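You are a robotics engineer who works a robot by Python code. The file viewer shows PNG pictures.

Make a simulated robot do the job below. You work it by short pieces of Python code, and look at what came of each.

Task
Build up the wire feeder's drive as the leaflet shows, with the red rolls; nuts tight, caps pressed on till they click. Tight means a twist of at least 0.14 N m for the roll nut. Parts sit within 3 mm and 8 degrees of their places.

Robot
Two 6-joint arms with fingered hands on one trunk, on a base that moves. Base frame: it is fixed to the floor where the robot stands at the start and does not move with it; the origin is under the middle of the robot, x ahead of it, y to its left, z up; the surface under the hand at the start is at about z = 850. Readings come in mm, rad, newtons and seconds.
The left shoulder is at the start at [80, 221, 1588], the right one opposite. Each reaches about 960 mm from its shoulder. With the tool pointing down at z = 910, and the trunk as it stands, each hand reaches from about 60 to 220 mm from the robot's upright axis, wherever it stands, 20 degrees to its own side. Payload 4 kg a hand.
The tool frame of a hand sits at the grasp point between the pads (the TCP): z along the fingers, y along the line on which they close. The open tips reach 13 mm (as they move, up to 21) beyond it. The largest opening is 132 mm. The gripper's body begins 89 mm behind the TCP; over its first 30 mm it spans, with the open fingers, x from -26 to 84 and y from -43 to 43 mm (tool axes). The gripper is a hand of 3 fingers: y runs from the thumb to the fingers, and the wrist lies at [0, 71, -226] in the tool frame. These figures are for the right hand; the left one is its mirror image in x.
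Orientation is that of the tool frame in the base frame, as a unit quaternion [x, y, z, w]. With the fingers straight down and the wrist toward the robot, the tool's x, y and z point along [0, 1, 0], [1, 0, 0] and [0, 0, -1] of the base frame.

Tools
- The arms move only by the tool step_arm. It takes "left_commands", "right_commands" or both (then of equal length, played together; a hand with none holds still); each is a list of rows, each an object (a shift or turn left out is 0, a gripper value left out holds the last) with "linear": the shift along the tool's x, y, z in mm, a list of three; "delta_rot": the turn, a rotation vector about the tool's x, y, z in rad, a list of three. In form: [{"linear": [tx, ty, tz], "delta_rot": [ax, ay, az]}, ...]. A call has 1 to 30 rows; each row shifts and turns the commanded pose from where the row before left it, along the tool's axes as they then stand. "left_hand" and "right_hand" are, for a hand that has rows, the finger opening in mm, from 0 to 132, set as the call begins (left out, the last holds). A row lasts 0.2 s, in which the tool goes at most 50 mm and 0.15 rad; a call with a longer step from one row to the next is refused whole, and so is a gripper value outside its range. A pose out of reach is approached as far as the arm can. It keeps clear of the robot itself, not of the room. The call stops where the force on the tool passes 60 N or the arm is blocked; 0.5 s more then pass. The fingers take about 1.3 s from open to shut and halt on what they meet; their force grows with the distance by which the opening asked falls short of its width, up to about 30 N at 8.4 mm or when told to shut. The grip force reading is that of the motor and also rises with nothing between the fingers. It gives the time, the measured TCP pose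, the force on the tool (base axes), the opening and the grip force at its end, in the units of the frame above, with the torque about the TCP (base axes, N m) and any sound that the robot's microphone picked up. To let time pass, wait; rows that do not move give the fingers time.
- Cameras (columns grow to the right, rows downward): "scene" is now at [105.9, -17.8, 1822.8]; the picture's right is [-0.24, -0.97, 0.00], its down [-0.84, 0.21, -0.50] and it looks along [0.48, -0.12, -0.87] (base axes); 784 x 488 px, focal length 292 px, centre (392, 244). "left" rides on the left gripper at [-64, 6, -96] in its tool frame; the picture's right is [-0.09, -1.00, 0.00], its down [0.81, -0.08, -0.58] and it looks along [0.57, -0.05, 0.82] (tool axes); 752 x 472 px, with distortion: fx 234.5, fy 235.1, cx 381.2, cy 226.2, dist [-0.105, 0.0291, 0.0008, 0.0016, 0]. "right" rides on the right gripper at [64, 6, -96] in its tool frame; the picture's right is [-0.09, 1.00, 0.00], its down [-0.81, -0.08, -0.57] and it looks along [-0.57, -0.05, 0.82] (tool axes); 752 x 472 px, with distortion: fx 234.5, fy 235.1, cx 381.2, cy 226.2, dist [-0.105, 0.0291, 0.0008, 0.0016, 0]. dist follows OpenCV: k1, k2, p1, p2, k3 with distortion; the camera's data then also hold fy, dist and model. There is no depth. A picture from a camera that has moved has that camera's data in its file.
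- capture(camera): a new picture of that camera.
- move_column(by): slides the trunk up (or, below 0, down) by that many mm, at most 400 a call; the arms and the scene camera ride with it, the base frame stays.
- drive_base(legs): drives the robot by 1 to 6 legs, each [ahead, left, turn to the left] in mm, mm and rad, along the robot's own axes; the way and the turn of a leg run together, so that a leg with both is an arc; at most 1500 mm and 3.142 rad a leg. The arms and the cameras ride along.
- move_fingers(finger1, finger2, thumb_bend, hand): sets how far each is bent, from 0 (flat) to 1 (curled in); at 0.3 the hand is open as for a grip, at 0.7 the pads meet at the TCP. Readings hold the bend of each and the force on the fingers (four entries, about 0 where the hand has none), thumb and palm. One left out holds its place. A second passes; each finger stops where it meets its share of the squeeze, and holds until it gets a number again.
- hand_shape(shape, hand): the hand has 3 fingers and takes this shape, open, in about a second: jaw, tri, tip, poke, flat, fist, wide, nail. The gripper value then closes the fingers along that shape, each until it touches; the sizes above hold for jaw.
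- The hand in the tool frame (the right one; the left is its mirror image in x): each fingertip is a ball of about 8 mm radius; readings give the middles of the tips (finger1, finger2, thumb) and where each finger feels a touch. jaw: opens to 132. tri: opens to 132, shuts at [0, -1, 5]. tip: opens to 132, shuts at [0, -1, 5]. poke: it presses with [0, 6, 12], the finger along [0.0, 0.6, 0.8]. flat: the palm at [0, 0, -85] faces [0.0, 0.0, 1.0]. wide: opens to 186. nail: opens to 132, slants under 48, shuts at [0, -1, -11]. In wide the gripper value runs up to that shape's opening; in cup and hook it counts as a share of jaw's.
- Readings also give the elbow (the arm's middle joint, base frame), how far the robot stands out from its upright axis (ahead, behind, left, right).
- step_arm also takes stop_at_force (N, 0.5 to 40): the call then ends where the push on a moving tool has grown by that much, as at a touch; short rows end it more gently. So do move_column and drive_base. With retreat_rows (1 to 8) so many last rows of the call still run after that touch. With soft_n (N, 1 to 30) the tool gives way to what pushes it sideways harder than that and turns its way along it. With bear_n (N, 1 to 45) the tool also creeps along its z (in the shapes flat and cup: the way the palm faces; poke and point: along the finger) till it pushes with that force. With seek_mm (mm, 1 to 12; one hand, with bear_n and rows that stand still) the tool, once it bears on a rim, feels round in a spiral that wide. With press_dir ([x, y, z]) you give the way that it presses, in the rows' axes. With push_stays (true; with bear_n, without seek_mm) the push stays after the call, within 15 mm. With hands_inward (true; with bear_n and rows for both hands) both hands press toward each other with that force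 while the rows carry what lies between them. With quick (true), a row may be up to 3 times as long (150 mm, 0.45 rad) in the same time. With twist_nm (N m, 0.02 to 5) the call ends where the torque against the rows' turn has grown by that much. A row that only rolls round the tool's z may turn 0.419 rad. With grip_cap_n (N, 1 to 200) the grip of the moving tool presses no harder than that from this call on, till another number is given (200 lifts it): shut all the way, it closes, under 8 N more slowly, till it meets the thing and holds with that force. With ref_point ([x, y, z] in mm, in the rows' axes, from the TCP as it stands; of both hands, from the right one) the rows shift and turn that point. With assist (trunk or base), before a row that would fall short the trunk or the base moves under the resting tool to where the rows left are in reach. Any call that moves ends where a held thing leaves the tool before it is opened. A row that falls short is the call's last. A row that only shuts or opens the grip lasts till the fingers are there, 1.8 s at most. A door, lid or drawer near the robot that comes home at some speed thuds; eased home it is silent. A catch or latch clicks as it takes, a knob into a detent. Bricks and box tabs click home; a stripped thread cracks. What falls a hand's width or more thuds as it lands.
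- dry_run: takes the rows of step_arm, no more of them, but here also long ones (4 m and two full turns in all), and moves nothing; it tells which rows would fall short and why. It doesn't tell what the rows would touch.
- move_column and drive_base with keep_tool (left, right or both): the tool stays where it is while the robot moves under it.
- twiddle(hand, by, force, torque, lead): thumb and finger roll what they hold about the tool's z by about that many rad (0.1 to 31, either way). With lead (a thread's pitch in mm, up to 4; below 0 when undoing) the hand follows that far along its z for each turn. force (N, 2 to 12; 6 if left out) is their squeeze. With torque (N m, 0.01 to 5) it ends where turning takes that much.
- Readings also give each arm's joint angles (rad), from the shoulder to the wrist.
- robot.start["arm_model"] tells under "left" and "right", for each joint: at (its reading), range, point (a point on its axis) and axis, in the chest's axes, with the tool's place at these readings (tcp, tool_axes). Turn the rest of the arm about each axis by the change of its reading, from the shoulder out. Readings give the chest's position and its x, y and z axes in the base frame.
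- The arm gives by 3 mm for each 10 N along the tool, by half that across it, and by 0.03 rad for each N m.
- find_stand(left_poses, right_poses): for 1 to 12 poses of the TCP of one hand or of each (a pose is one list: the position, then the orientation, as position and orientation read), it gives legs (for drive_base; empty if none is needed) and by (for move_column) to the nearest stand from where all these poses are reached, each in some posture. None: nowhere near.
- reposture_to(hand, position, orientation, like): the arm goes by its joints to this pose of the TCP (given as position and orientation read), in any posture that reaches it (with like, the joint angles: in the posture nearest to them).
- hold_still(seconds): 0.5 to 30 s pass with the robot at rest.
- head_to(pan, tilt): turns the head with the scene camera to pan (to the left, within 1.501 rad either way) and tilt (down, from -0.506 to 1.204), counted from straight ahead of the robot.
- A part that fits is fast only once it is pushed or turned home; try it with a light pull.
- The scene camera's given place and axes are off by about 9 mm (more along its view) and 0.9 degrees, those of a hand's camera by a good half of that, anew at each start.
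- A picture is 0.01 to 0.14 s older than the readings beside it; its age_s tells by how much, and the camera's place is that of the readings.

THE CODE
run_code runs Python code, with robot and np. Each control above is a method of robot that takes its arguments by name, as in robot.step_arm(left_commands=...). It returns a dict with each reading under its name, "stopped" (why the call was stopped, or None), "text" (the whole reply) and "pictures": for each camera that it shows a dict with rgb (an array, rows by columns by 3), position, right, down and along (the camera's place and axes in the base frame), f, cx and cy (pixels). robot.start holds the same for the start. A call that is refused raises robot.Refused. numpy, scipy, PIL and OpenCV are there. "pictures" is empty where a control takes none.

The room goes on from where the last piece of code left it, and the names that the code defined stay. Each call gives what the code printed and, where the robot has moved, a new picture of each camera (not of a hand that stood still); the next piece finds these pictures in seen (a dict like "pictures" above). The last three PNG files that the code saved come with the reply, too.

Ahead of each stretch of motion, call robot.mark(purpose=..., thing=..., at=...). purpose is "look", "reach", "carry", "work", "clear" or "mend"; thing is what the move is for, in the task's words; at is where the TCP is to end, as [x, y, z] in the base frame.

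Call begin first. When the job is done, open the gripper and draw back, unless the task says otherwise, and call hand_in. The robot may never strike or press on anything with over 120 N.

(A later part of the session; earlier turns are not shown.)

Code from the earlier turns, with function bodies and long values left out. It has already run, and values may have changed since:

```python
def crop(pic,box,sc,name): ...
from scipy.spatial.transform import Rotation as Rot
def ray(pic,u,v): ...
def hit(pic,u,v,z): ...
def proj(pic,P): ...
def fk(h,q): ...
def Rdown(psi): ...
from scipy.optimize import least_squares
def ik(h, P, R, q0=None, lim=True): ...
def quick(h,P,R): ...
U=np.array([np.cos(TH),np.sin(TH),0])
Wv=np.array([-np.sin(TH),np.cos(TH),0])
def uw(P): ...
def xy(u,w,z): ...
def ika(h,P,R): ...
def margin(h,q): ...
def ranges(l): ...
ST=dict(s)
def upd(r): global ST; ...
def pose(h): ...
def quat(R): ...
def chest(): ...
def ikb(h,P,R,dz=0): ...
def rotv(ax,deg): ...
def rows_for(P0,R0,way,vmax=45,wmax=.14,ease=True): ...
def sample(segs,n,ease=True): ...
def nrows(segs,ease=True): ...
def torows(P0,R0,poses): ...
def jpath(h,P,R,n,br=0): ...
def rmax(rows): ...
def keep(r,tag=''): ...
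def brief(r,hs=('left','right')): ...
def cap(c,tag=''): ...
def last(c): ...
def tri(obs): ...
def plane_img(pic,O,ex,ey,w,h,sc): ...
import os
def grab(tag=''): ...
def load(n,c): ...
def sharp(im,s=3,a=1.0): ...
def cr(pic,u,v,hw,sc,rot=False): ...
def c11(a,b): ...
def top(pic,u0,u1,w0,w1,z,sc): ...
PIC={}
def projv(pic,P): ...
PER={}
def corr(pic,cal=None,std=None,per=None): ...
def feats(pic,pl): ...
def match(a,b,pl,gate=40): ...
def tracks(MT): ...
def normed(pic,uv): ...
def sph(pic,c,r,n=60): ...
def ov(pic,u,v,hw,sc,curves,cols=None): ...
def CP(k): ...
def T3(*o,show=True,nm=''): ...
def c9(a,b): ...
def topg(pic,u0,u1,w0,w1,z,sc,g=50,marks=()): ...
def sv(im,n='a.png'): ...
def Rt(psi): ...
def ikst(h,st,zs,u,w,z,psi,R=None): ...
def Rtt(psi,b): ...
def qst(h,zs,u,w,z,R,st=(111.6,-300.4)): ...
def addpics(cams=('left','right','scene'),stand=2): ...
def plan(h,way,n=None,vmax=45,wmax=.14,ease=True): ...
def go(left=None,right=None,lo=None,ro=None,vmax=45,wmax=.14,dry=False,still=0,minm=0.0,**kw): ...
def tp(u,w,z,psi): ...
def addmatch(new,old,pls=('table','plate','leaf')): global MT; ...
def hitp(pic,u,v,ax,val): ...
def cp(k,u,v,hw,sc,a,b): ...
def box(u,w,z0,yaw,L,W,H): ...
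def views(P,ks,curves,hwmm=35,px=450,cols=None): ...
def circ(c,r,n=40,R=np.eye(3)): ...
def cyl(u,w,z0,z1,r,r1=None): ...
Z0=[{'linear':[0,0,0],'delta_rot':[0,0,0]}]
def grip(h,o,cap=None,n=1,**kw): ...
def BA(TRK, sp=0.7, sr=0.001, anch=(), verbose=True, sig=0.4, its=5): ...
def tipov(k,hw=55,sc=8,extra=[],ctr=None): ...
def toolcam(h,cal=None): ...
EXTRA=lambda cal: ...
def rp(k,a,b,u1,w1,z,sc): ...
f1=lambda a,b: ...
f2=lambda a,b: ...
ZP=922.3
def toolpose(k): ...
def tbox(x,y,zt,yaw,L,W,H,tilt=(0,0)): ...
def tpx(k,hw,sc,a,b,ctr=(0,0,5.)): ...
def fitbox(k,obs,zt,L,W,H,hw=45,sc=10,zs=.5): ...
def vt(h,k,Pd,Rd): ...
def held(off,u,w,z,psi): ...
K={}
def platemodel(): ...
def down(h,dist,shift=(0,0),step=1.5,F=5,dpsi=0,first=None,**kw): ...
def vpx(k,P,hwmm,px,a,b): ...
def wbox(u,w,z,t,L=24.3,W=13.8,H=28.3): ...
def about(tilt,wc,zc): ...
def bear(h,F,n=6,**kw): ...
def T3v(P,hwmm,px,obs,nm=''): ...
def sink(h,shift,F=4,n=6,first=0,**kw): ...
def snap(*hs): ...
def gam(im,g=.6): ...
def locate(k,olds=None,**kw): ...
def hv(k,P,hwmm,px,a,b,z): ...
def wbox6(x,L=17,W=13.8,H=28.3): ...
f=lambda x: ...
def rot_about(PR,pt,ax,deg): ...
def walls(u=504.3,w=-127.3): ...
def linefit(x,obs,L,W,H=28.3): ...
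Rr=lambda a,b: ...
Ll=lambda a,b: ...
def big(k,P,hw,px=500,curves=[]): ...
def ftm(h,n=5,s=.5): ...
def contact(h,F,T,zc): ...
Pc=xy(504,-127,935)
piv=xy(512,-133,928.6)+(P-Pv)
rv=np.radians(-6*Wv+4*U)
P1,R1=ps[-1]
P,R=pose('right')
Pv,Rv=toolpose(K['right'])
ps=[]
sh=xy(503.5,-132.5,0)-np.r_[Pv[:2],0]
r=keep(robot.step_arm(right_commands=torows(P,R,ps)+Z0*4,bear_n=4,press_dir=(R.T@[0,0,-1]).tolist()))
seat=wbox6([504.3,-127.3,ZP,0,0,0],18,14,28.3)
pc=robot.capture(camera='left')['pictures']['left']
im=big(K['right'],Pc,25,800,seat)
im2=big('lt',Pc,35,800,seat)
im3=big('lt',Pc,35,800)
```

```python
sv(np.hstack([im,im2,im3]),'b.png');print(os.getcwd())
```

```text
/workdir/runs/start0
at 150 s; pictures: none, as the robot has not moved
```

View /workdir/runs/start0/b.png

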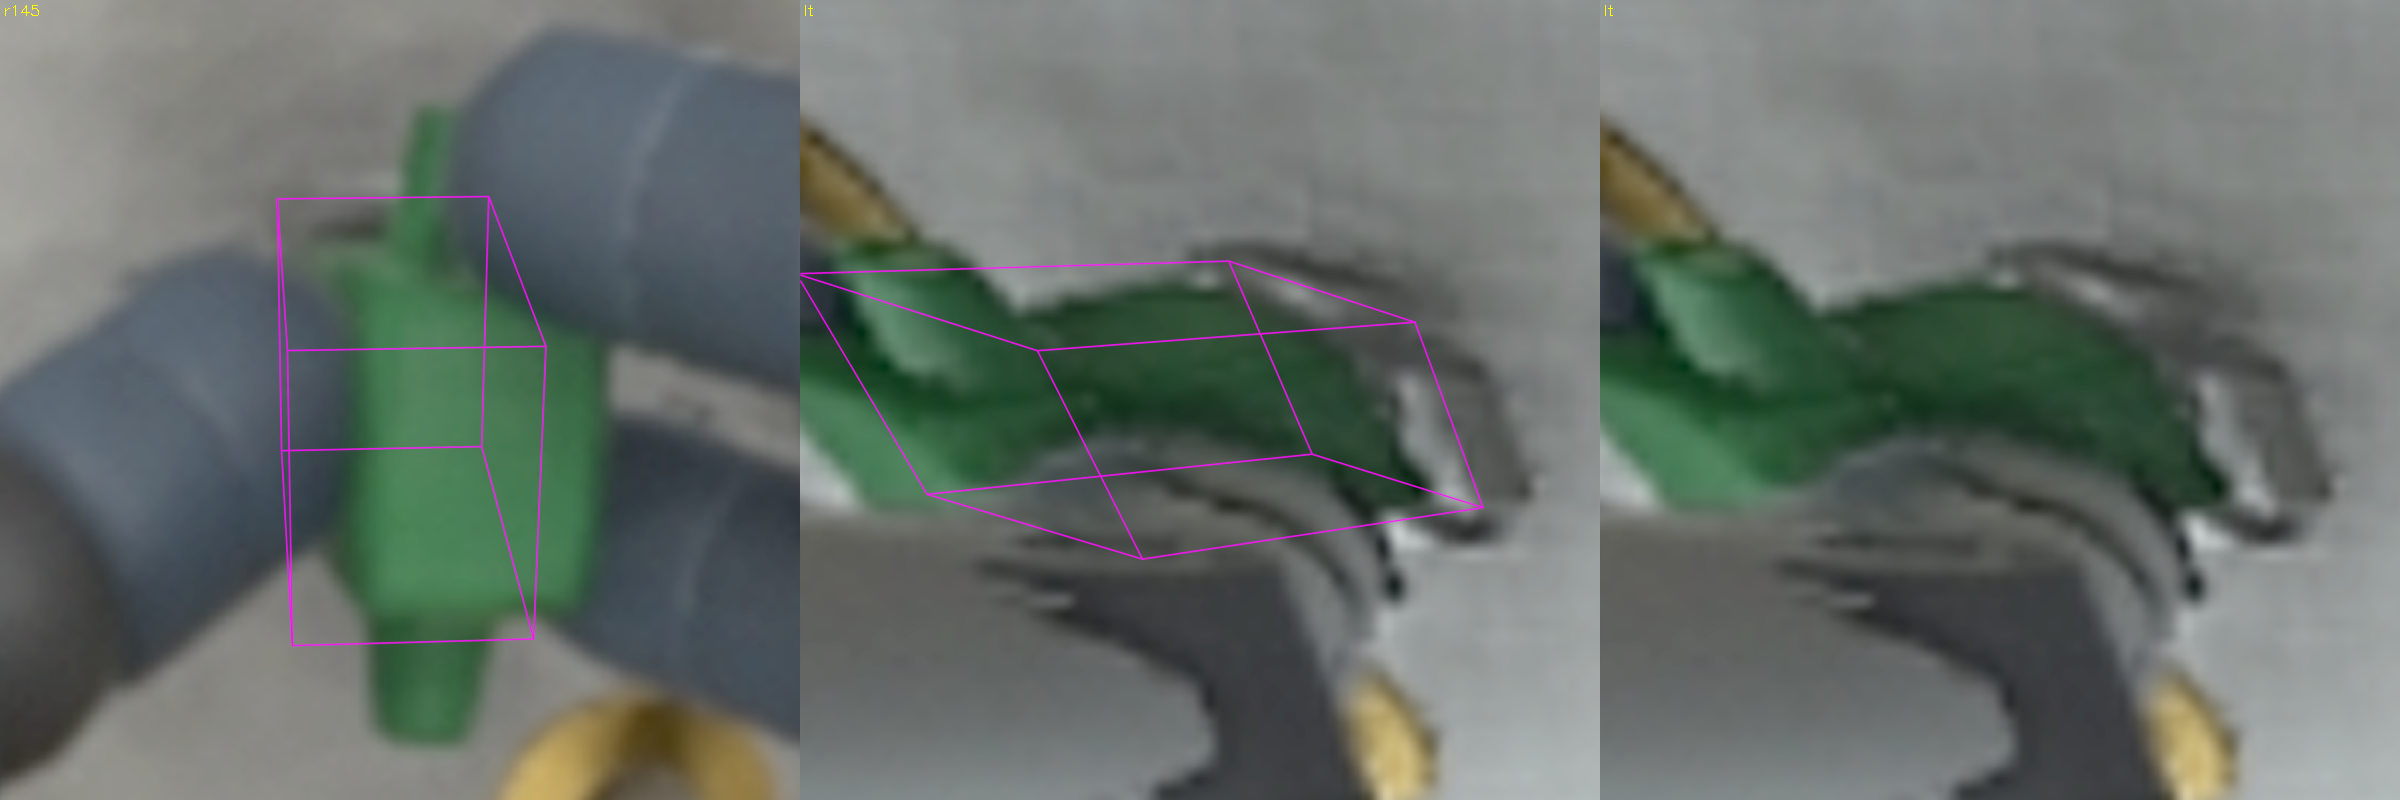

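```python
F,T=ftm('right',8);print(F,T*1000,contact('right',F,T,928.6))
```

```text
[[-0.18 -3.96  5.04 -0.02  0.02  0.03]
 [-0.2  -4.04  5.34 -0.03  0.02  0.05]
 [-0.66 -4.08  5.69 -0.03  0.04  0.04]
 [-0.63 -4.05  5.36 -0.05  0.03  0.04]
 [-0.75 -4.06  5.4  -0.02  0.03  0.02]
 [-0.32 -4.29  5.33 -0.02  0.01  0.06]
 [-0.23 -4.47  4.76 -0.01 -0.01  0.03]
 [ 0.29 -3.82  5.25 -0.05  0.02  0.03]]
[[[8.8, 5.9, 7.5], [-10.0, 6.0, 2.7], [-1.2, -7.2, 4.6]], [[8.5, 5.9, 7.3], [-9.3, 5.9, 3.0], [-1.1, -7.7, 4.4]], [[9.3, 6.0, 7.4], [-9.1, 5.3, 3.2], [-1.7, -6.7, 4.1]], [[9.0, 6.6, 6.4], [-10.2, 7.0, 2.7], [-1.0, -6.8, 4.1]], [[9.3, 7.0, 6.7], [-10.5, 5.5, 2.9], [-0.9, -7.1, 4.6]], [[8.9, 5.6, 6.3], [-10.6, 6.4, 3.1], [-1.0, -6.9, 4.0]], [[9.2, 6.4, 7.1], [-9.4, 5.7, 3.2], [-1.1, -7.2, 3.9]], [[9.4, 6.4, 6.7], [-9.8, 6.5, 3.1], [-0.9, -7.0, 3.8]]]
[-0.33 -4.1   5.27] [-28.75  20.    37.5 ] (array([ 0.57, 12.92]), array([-1.23, -3.92]))
at 154 s; pictures: scene
```

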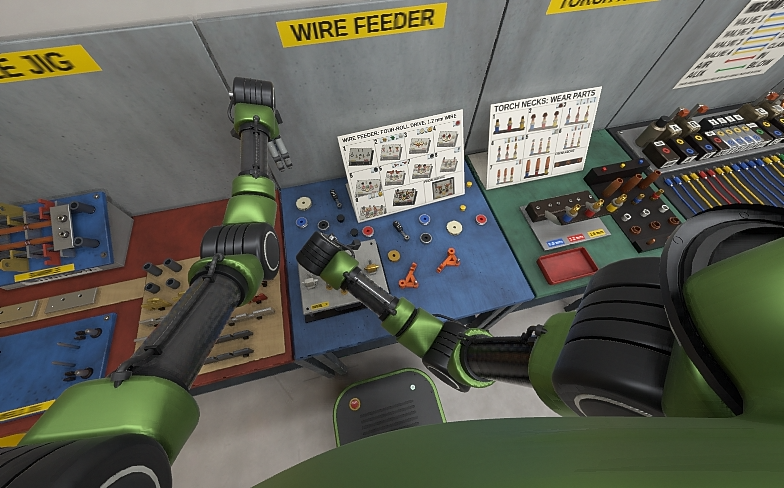

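```python
P,R=pose('right')
ps=[(P+xy(1.5,-2.8,0)*i/7,R) for i in range(1,8)]
r=keep(robot.step_arm(right_commands=torows(P,R,ps)+Z0*3,bear_n=3,press_dir=(R.T@[0,0,-1]).tolist(),push_stays=True));brief(r,('right',))
snap('right')
pc=robot.capture(camera='left')['pictures']['left'];PIC['lt']['rgb']=pc['rgb']
im=big(K['right'],Pc,25,800,seat);im2=big('lt',Pc,35,800,seat)
sv(np.hstack([im,im2]))
```

```text
stopped: None | t 156.6 | chest [76.9, -157.2, 1497.6]
right [521.5 -20.8 951.7] uw [ 503.93 -135.82  951.7 ] psi -161.0 tilt 9.8 F [-3.9, -0.7, 1.8] T [-0.01, 0.05, 0.09] open 8.6 grip 14.6
  > right joints allow a turn about the tool's z of: [1.222, -0.349]
r146 n 128 med 0.12 corr [-0.94 -0.26  0.93] sd [0.21 0.2  0.17] | tool [ 504.01 -134.15  952.3 ] psi 186.4 z-axis [-5.17 -8.29]
at 157 s; pictures: scene, a.png
```

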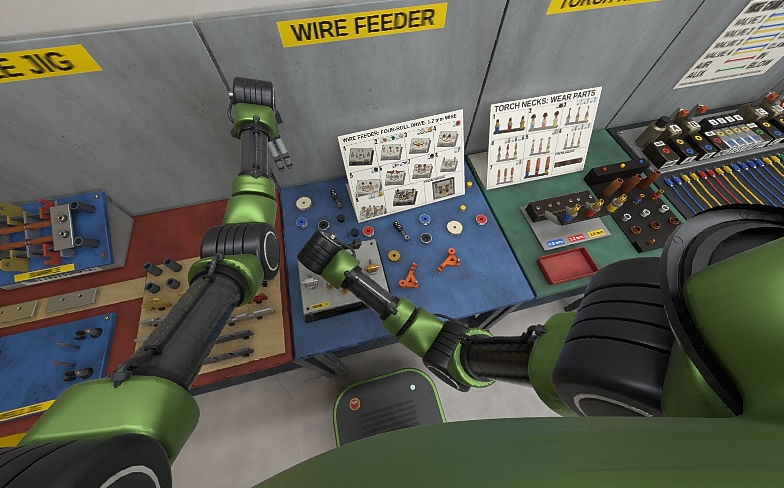

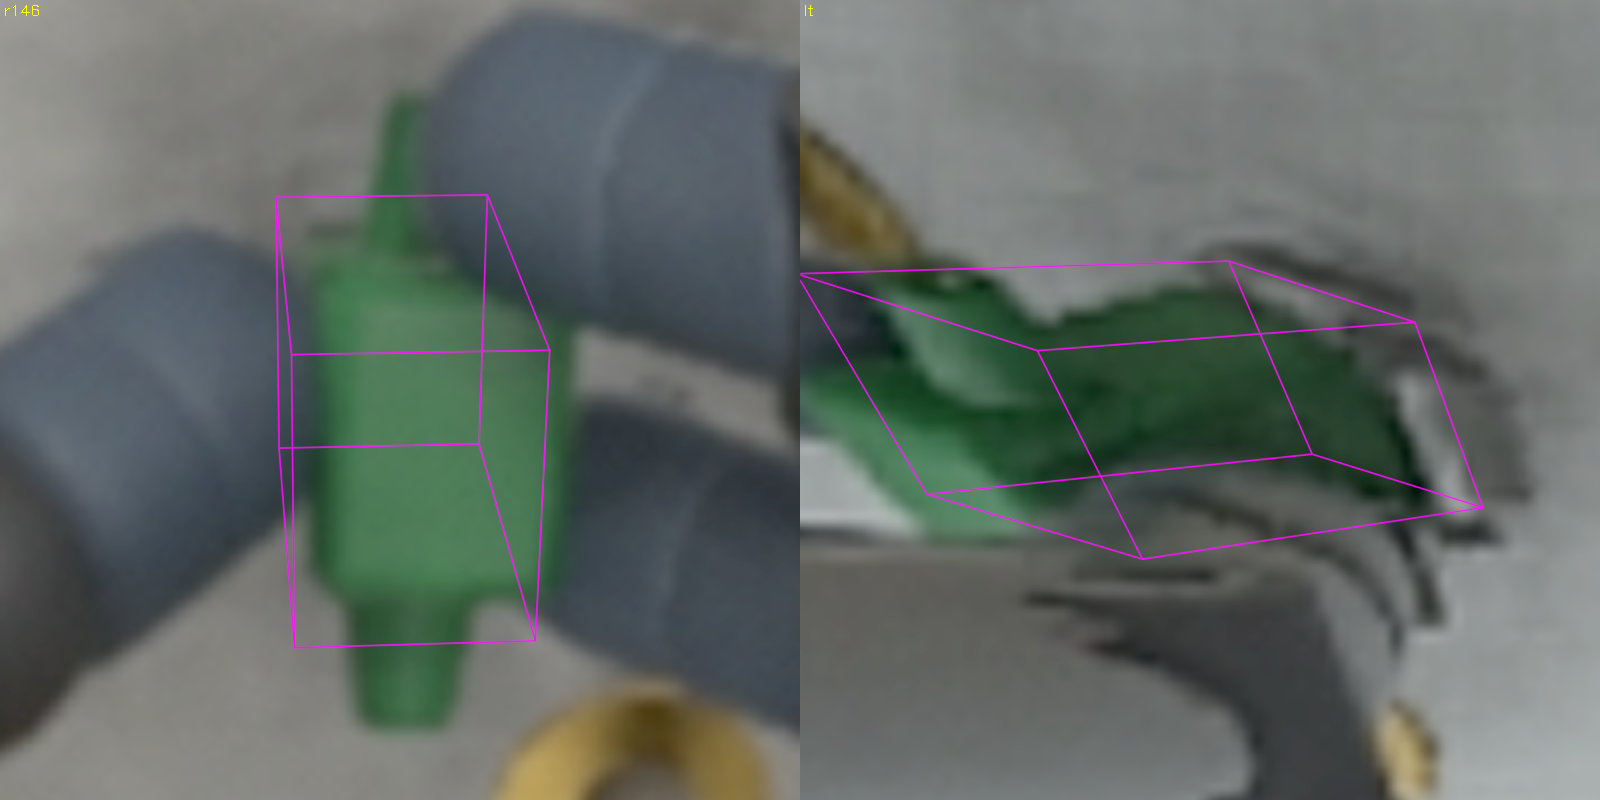

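```python
P,R=pose('right')
try:
    r=keep(robot.step_arm(right_commands=Z0*7,bear_n=6,soft_n=1,press_dir=(R.T@[0,0,-1]).tolist()));brief(r,('right',))
    snap('right')
    pc=robot.capture(camera='left')['pictures']['left'];PIC['lt']['rgb']=pc['rgb']
    im=big(K['right'],Pc,25,800,seat);im2=big('lt',Pc,35,800,seat)
    sv(np.hstack([im,im2]))
except robot.Refused as e: print(e)
```

```text
stopped: None | t 158.2 | chest [76.1, -157.6, 1497.5]
right [522.1 -21.  949.7] uw [ 504.47 -136.15  949.7 ] psi -160.9 tilt 9.7 F [0.4, -1.8, 5.1] T [0.02, 0.06, 0.06] open 8.5 grip 15.4
  > right joints allow a turn about the tool's z of: [1.222, -0.349]
r147 n 78 med 0.12 corr [ 0.65  0.17 -0.69] sd [0.24 0.29 0.24] | tool [ 503.78 -135.42  950.54] psi 186.3 z-axis [-5.05 -8.17]
at 158 s; pictures: scene, a.png
```

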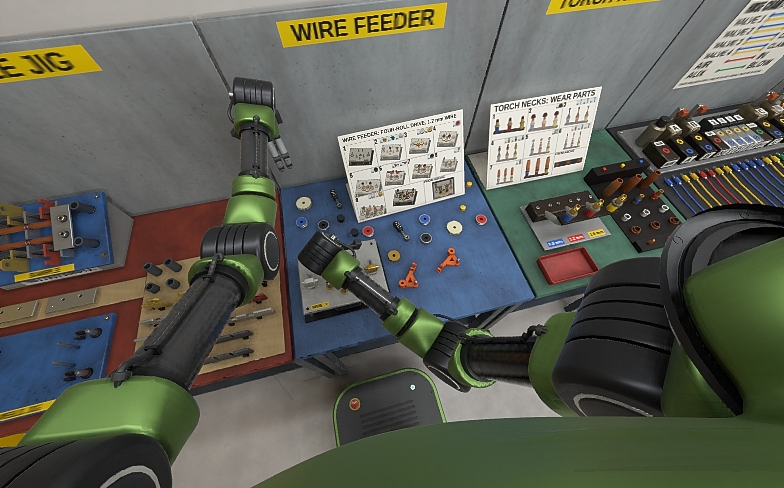

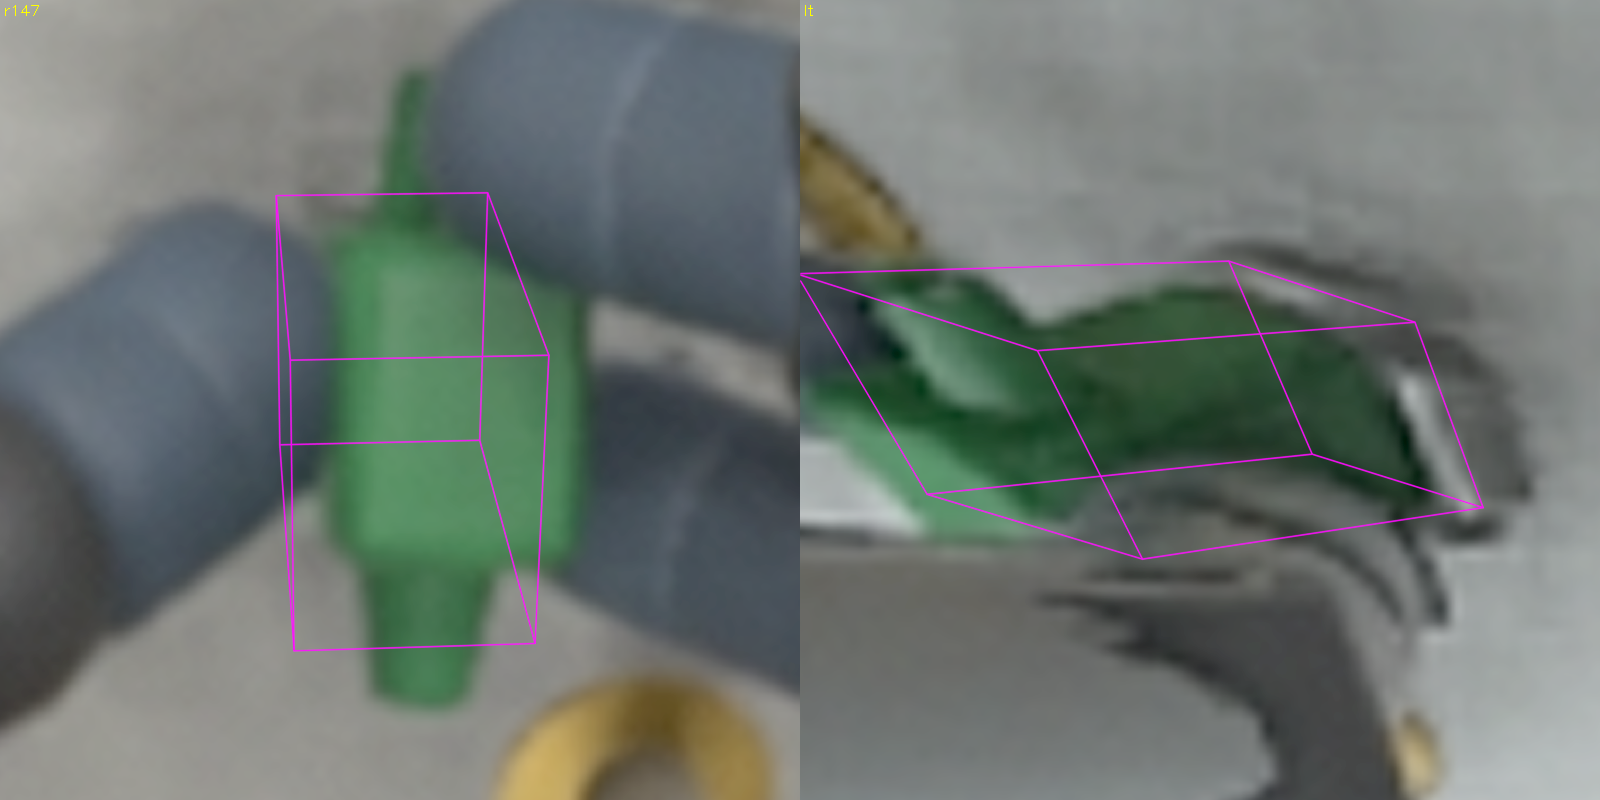

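```python
P,R=pose('right')
robot.mark(purpose='mend',thing='green wire guide',at=(P+xy(0,-1.5,3.5)).tolist())
Q=rotv([0,0,1],1.5)
r=go(right=[(P+xy(0,-0.5,3.6),Q@R),(P+xy(0,-2.0,3.8),Q@R)],still=3)
print(r.get('right_mean force'))
snap('right')
pc=robot.capture(camera='left')['pictures']['left'];PIC['lt']['rgb']=pc['rgb']
im=big(K['right'],Pc,25,800,seat);im2=big('lt',Pc,35,800,seat)
sv(np.hstack([im,im2]))
```

```text
stopped: None | t 159.1 | chest [76.3, -157.2, 1497.6]
right [521.1 -21.7 952. ] uw [ 503.34 -136.61  952.  ] psi -159.8 tilt 9.8 F [-1.8, 1.6, -0.6] T [0.03, -0.01, 0.03] open 10.3 grip 10.5
  > right joints allow a turn about the tool's z of: [1.222, -0.175]
[-0.66, 1.09, -0.55]
r148 n 68 med 0.14 corr [ 0.19  0.7  -1.05] sd [0.23 0.29 0.21] | tool [ 503.41 -136.27  953.68] psi 187.4 z-axis [-4.9  -8.27]
at 159 s; pictures: scene, a.png
```

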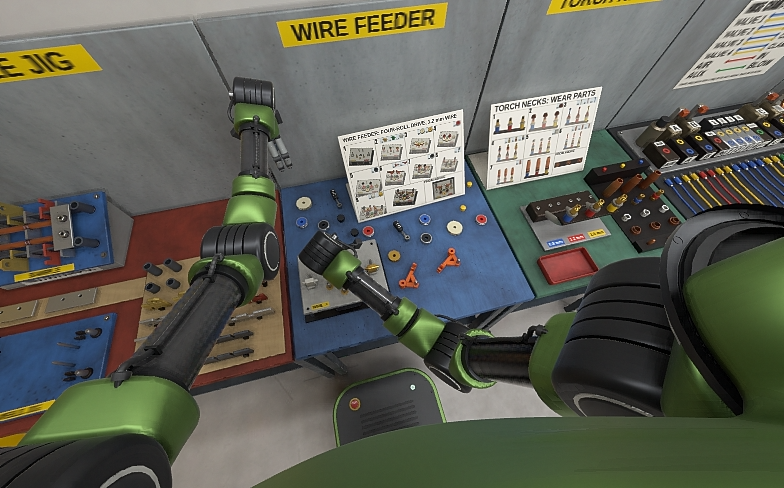

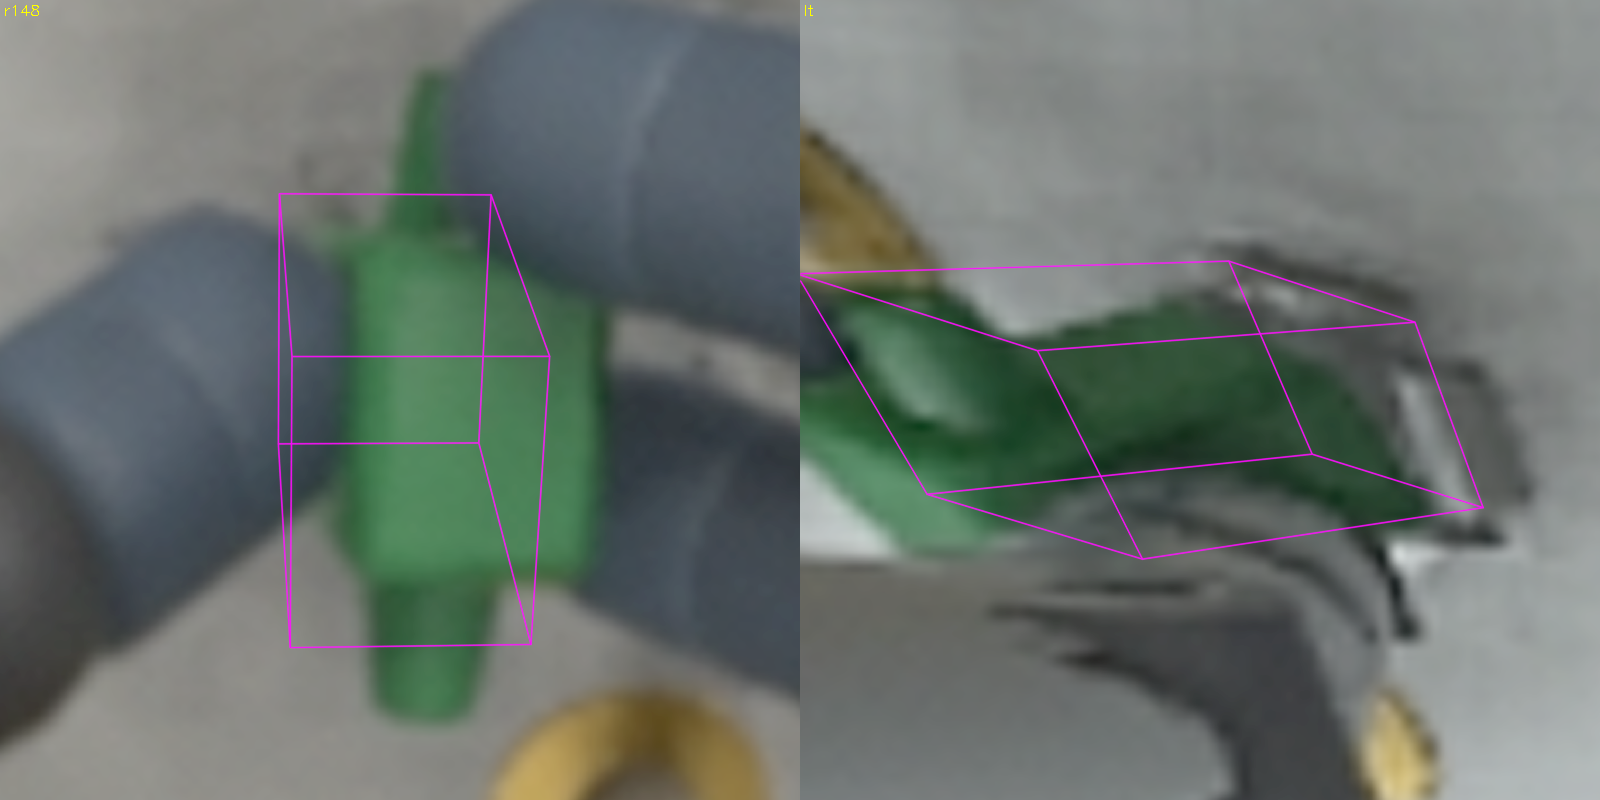

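```python
P,R=pose('right');Pv,Rv=toolpose(K['right'])
piv=xy(497,-137,928.6)+(P-Pv);rv2=np.radians(4*Wv-8*U);ps=[]
for i in range(1,9):
    Q=Rot.from_rotvec(rv2*i/8).as_matrix();f=min(1,i/3);ps.append((piv+Q@(P-piv)+xy(-1.6*f,-0.7*f,-2.2*i/8),Q@R))
print(uw(ps[-1][0]),[ikb('right',*x)[0][1] for x in ps])
robot.mark(purpose='work',thing='green wire guide',at=ps[-1][0].tolist())
r=keep(robot.step_arm(right_commands=torows(P,R,ps)+Z0*3));brief(r,('right',));print(r.get('right_mean force'))
snap('right')
pc=robot.capture(camera='left')['pictures']['left'];PIC['lt']['rgb']=pc['rgb']
im=big(K['right'],Pc,25,800,seat);im2=big('lt',Pc,35,800,seat)
sv(np.hstack([im,im2]))
```

```text
[ 503.47 -133.86  948.95] [np.float64(0.35), np.float64(0.35), np.float64(0.35), np.float64(0.34), np.float64(0.34), np.float64(0.34), np.float64(0.33), np.float64(0.33)]
stopped: None | t 161.4 | chest [76.2, -157.5, 1497.7]
right [522.5 -20.6 950.6] uw [ 504.95 -135.85  950.6 ] psi -160.4 tilt 18.4 F [-0.2, 0.2, 4.3] T [0.07, 0.04, 0.03] open 10.2 grip 15.2
  > right joints allow a turn about the tool's z of: [1.222, -0.175]
[0.3, -0.39, 5.74]
r149 n 150 med 0.16 corr [-0.69 -0.92 -0.46] sd [0.18 0.2  0.14] | tool [ 503.87 -134.31  951.26] psi 186.8 z-axis [ -8.49 -16.1 ]
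at 161 s; pictures: scene, right, a.png
```

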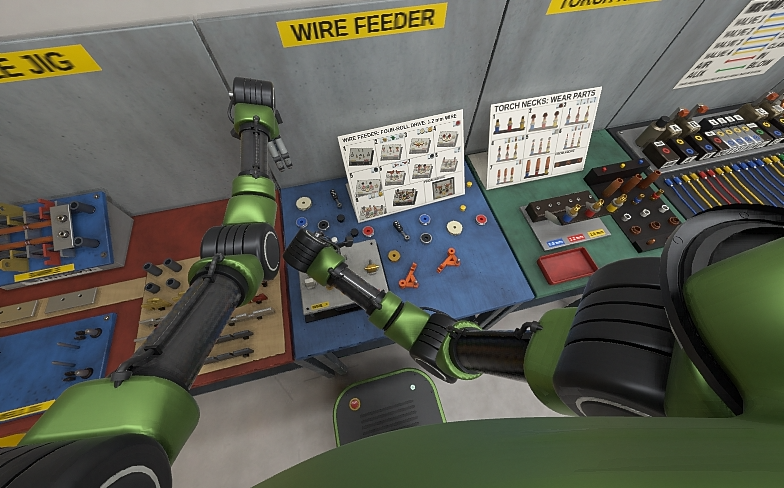

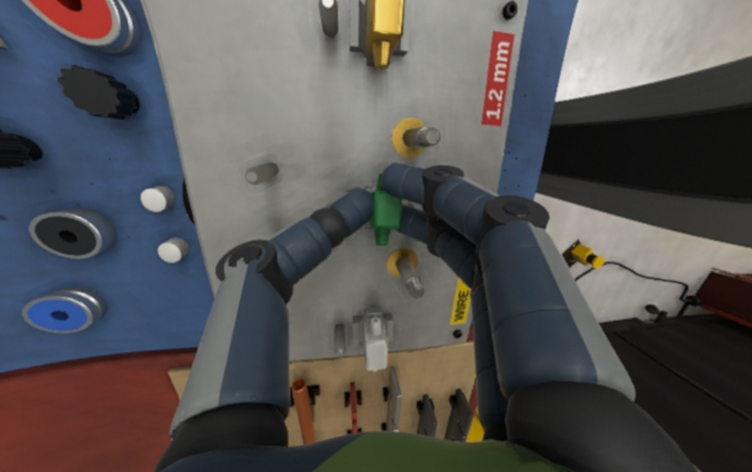

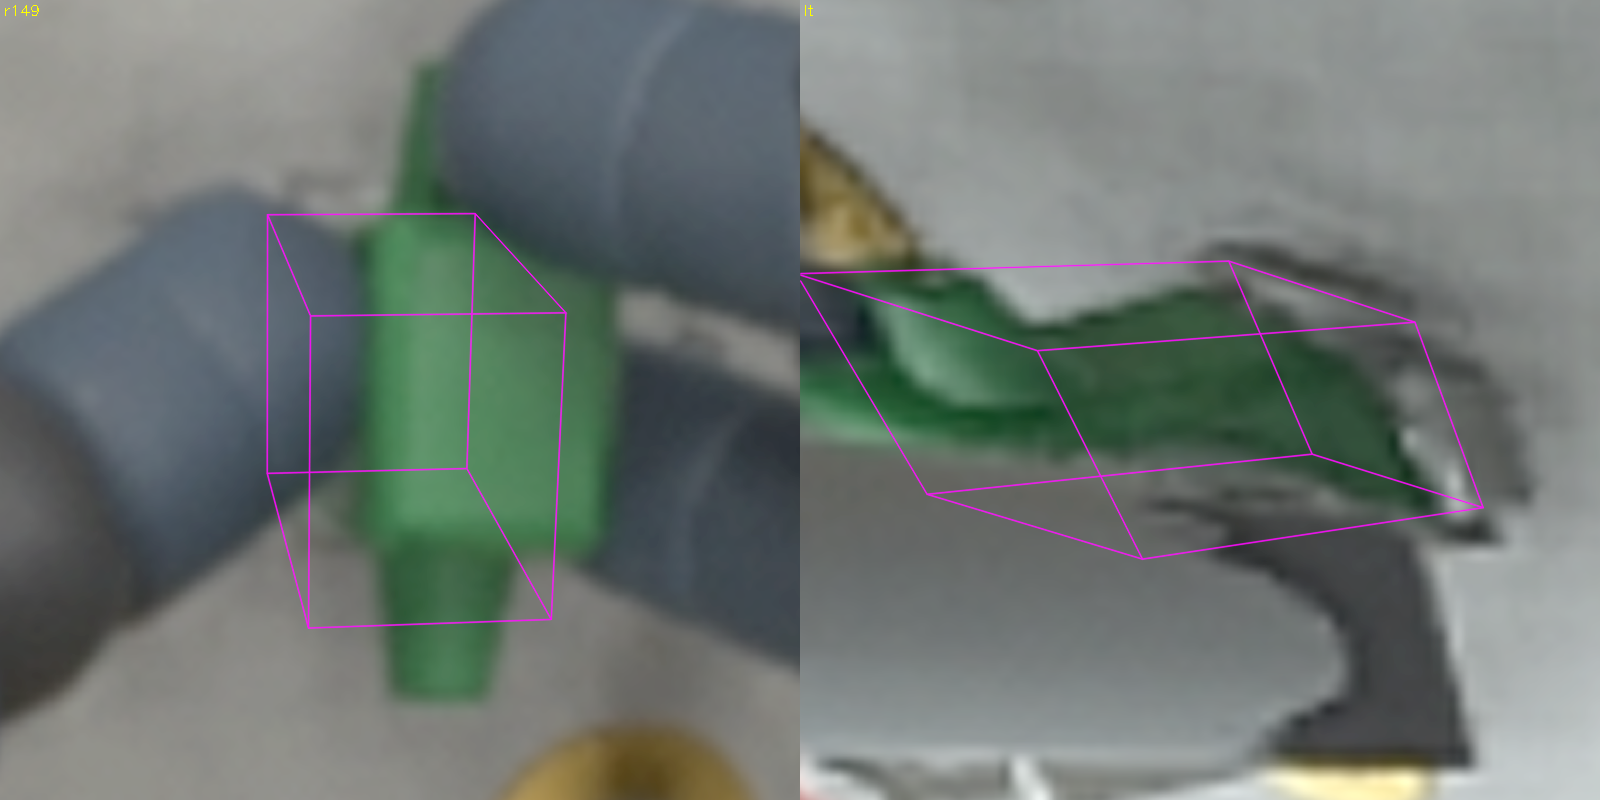

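```python
P,R=pose('right');Pv,Rv=toolpose(K['right']);d=P-Pv
robot.mark(purpose='mend',thing='green wire guide',at=xy(536,-133,950).tolist())
r=go(right=[(xy(503.2,-135.3,962)+d,R),(xy(534,-133,962)+d,R),(xy(536,-133,953.5)+d,R)],vmax=14)
r=down('right',7,step=1.5,F=1.5)
snap('right')
pc=robot.capture(camera='left')['pictures']['left'];PIC['lt']['rgb']=pc['rgb']
Pc2=xy(538,-127,935);st2=wbox6([538,-127.3,ZP,0,0,0],18,14,28.3)
sv(np.hstack([big(K['right'],Pc2,35,800,st2),big('lt',Pc2,35,800,st2)]))
```

```text
stopped: None | t 163.1 | chest [76.7, -157.2, 1497.6]
right [551.3 -12.4 951.2] uw [ 534.85 -134.23  951.2 ] psi -160.6 tilt 18.6 F [0.6, 0.1, -1.1] T [-0.01, 0.02, 0.02] open 10.3 grip 11.0
  > right joints allow a turn about the tool's z of: [1.222, -0.175]
stopped: stopped in row 4 (right hand): the force on the tool changed by as much as was asked; the commanded pose now lies on the row's line, as far along as the tool got | t 164.4 | chest [77.4, -157.7, 1497.5]
right [551.6 -12.4 948.9] uw [ 535.15 -134.3   948.9 ] psi -160.6 tilt 18.6 F [0.2, 0.4, -0.2] T [0.01, 0.02, -0.04] open 9.2 grip 12.1
  > right joints allow a turn about the tool's z of: [1.222, -0.175]
  > stopped in row 4 (right hand): the force on the tool changed by as much as was asked; the commanded pose now lies on the row's line, as far along as the tool got
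  sank 2.300000000000068 tips [[11.7, 7.7, 3.9], [-11.9, 10.9, 5.1], [-0.3, -12.5, 3.3]] ff [4.9, 6.9, 0.0, 0.0, 9.3, 0.0]
r150 n 137 med 0.15 corr [-0.52 -0.56 -0.07] sd [0.25 0.19 0.13] | tool [ 535.16 -132.66  949.44] psi 186.7 z-axis [ -8.55 -16.1 ]
at 164 s; pictures: scene, right, a.png
```

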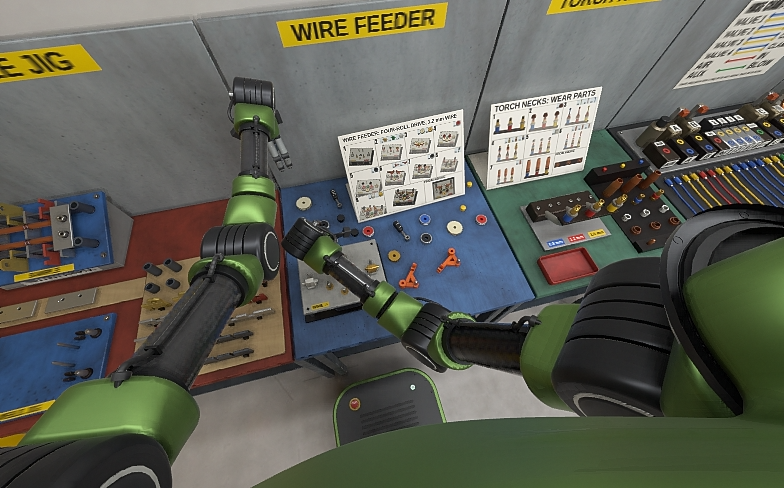

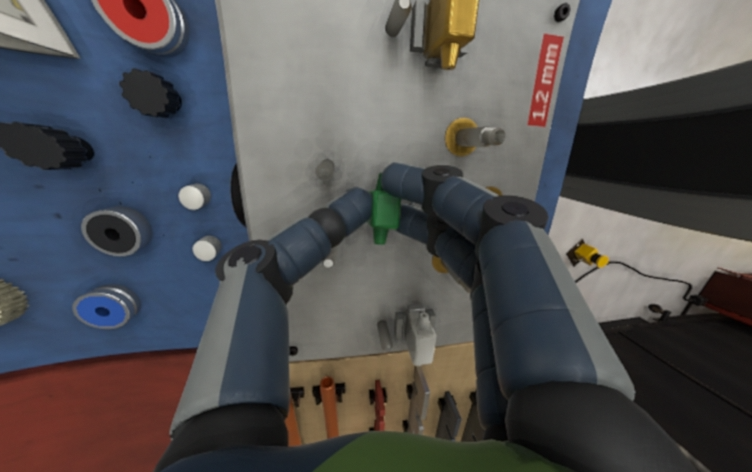

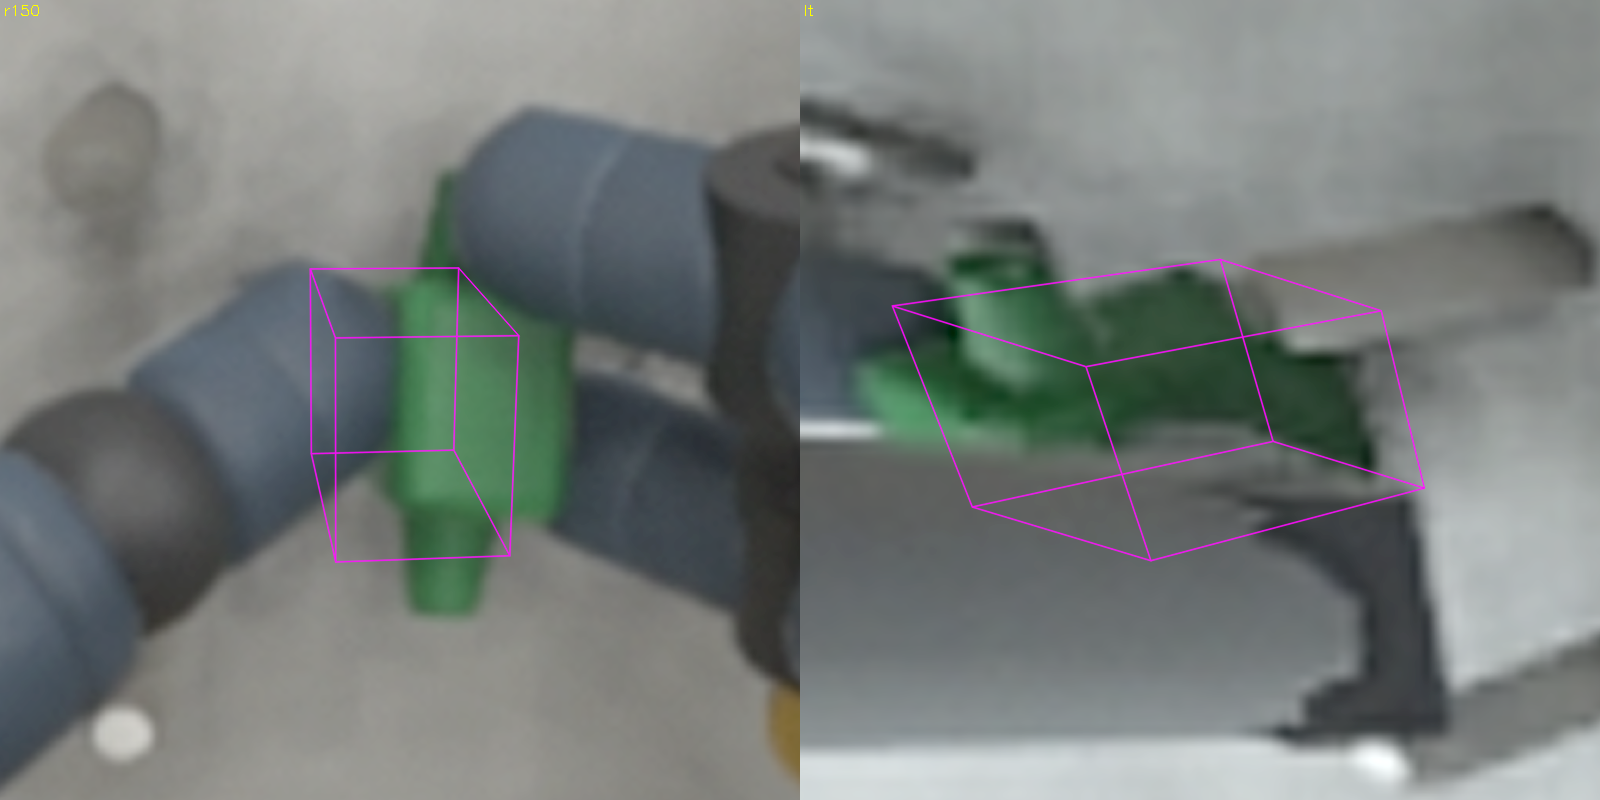

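```python
P,R=pose('right');Pv,Rv=toolpose(K['right']);d=P-Pv
r=keep(robot.step_arm(right_commands=Z0,right_hand=30));brief(r,('right',))
r=go(right=[(xy(536,-127.8,947)+d,Rt(180))],wmax=.08)
snap('right')
pc=robot.capture(camera='left')['pictures']['left'];PIC['lt']['rgb']=pc['rgb']
Pc2=xy(538,-127,935);st2=wbox6([536,-127.3,ZP,0,0,0],18,14,28.3)
sv(np.hstack([big(K['right'],Pc2,35,1000),big(K['right'],Pc2,35,1000,st2+walls())]))
```

```text
stopped: None | t 165.7 | chest [77.2, -157.8, 1497.5]
right [551.4 -12.4 948.9] uw [ 534.95 -134.25  948.9 ] psi -160.6 tilt 18.6 F [-0.1, -0.8, 0.0] T [-0.02, -0.01, 0.03] open 29.2 grip 0.0
  > right joints allow a turn about the tool's z of: [1.222, -0.175]
stopped: None | t 167.5 | chest [76.9, -158.2, 1497.6]
right [553.   -7.8 946.7] uw [ 537.53 -130.12  946.7 ] psi -167.4 tilt 0.3 F [0.0, -0.2, 0.2] T [-0.01, 0.01, -0.02] open 29.6 grip 0.1
  > right joints allow a turn about the tool's z of: [1.396, -0.349]
r151 n 174 med 0.12 corr [ 0.59 -0.42  0.05] sd [0.19 0.11 0.12] | tool [ 536.62 -128.48  946.76] psi 179.8 z-axis [-0.28  0.03]
at 167 s; pictures: scene, right, a.png
```

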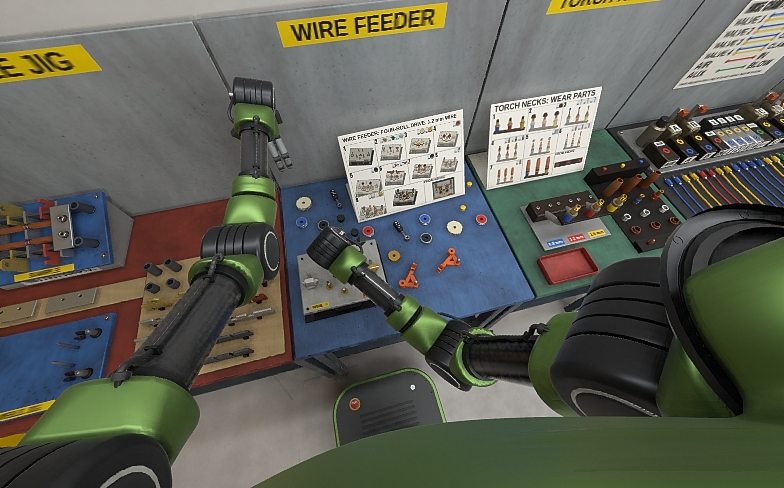

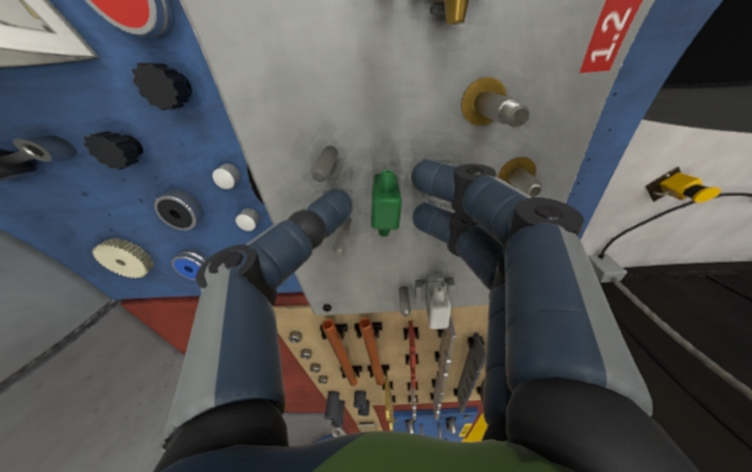

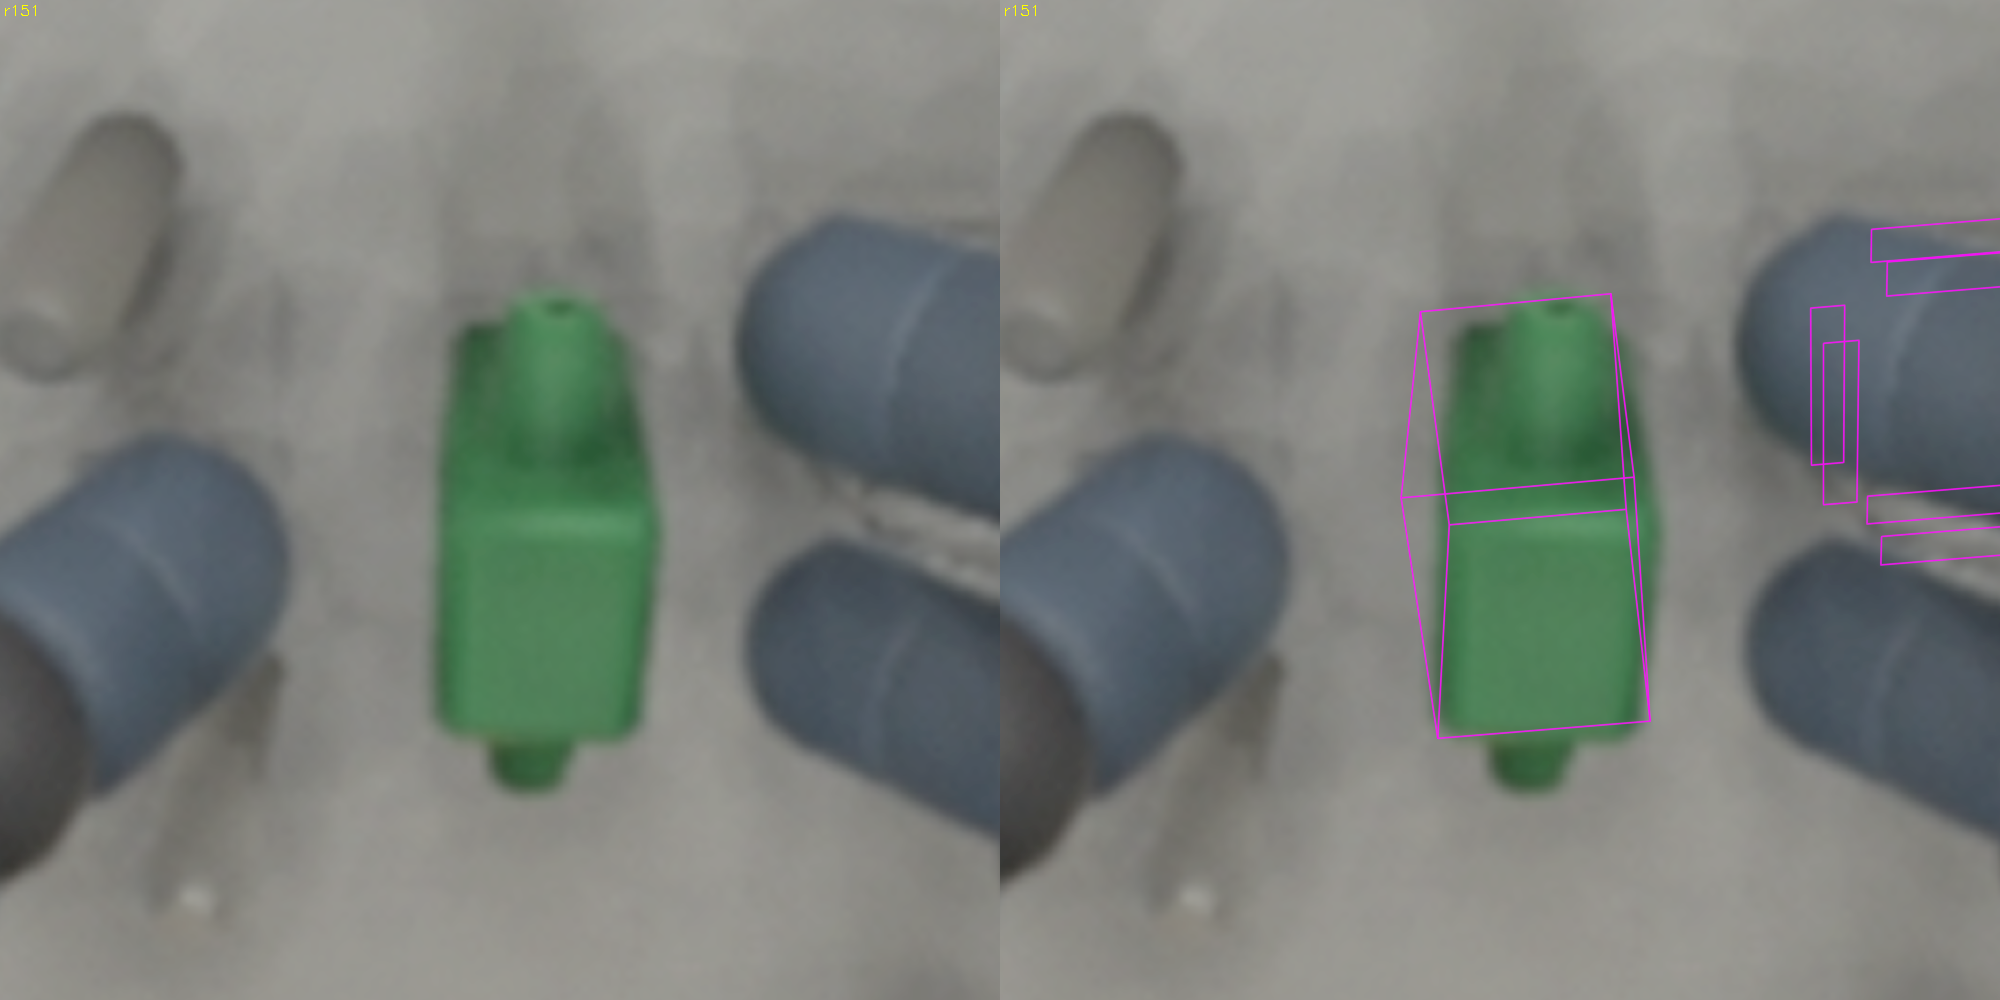

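```python
k=K['right']
pts=[(1,1,(436,739)),(1,2,(641,742)),(1,0,(436,512)),(1,3,(663,514)),(0,0,(455,323))]
def f(x):
    B=wbox6([x[0],x[1],ZP,0,0,x[2]],x[3],x[4],x[5]);o=[projv(CP(k),B[t][i])[0]-vpx(k,Pc2,35,1000,*q) for t,i,q in pts]
    return np.r_[np.concatenate(o),(x[5]-28.3)*2]
rs=least_squares(f,[535,-127,-5,18,14,28.3]);print(rs.x,rs.fun)
print(hv(k,Pc2,35,1000,558,307,943.5),hv(k,Pc2,35,1000,528,780,943.5))
x=rs.x;st2=wbox6([x[0],x[1],ZP,0,0,x[2]],x[3],x[4],x[5])
pc=robot.capture(camera='left')['pictures']['left'];PIC['lt']['rgb']=pc['rgb']
sv(np.hstack([big(K['right'],Pc2,35,900,st2),big('lt',Pc2,35,900,st2+walls())]))
```

```text
[ 535.23 -125.86   82.7   -13.52   17.06   28.29] [ 0.14 -0.09  0.12  0.11  0.33 -0.21 -0.12  0.25 -0.55 -0.06 -0.01]
[ 532.66 -144.48  943.5 ] [ 537.82 -108.71  943.5 ]
at 167 s; pictures: a.png
```

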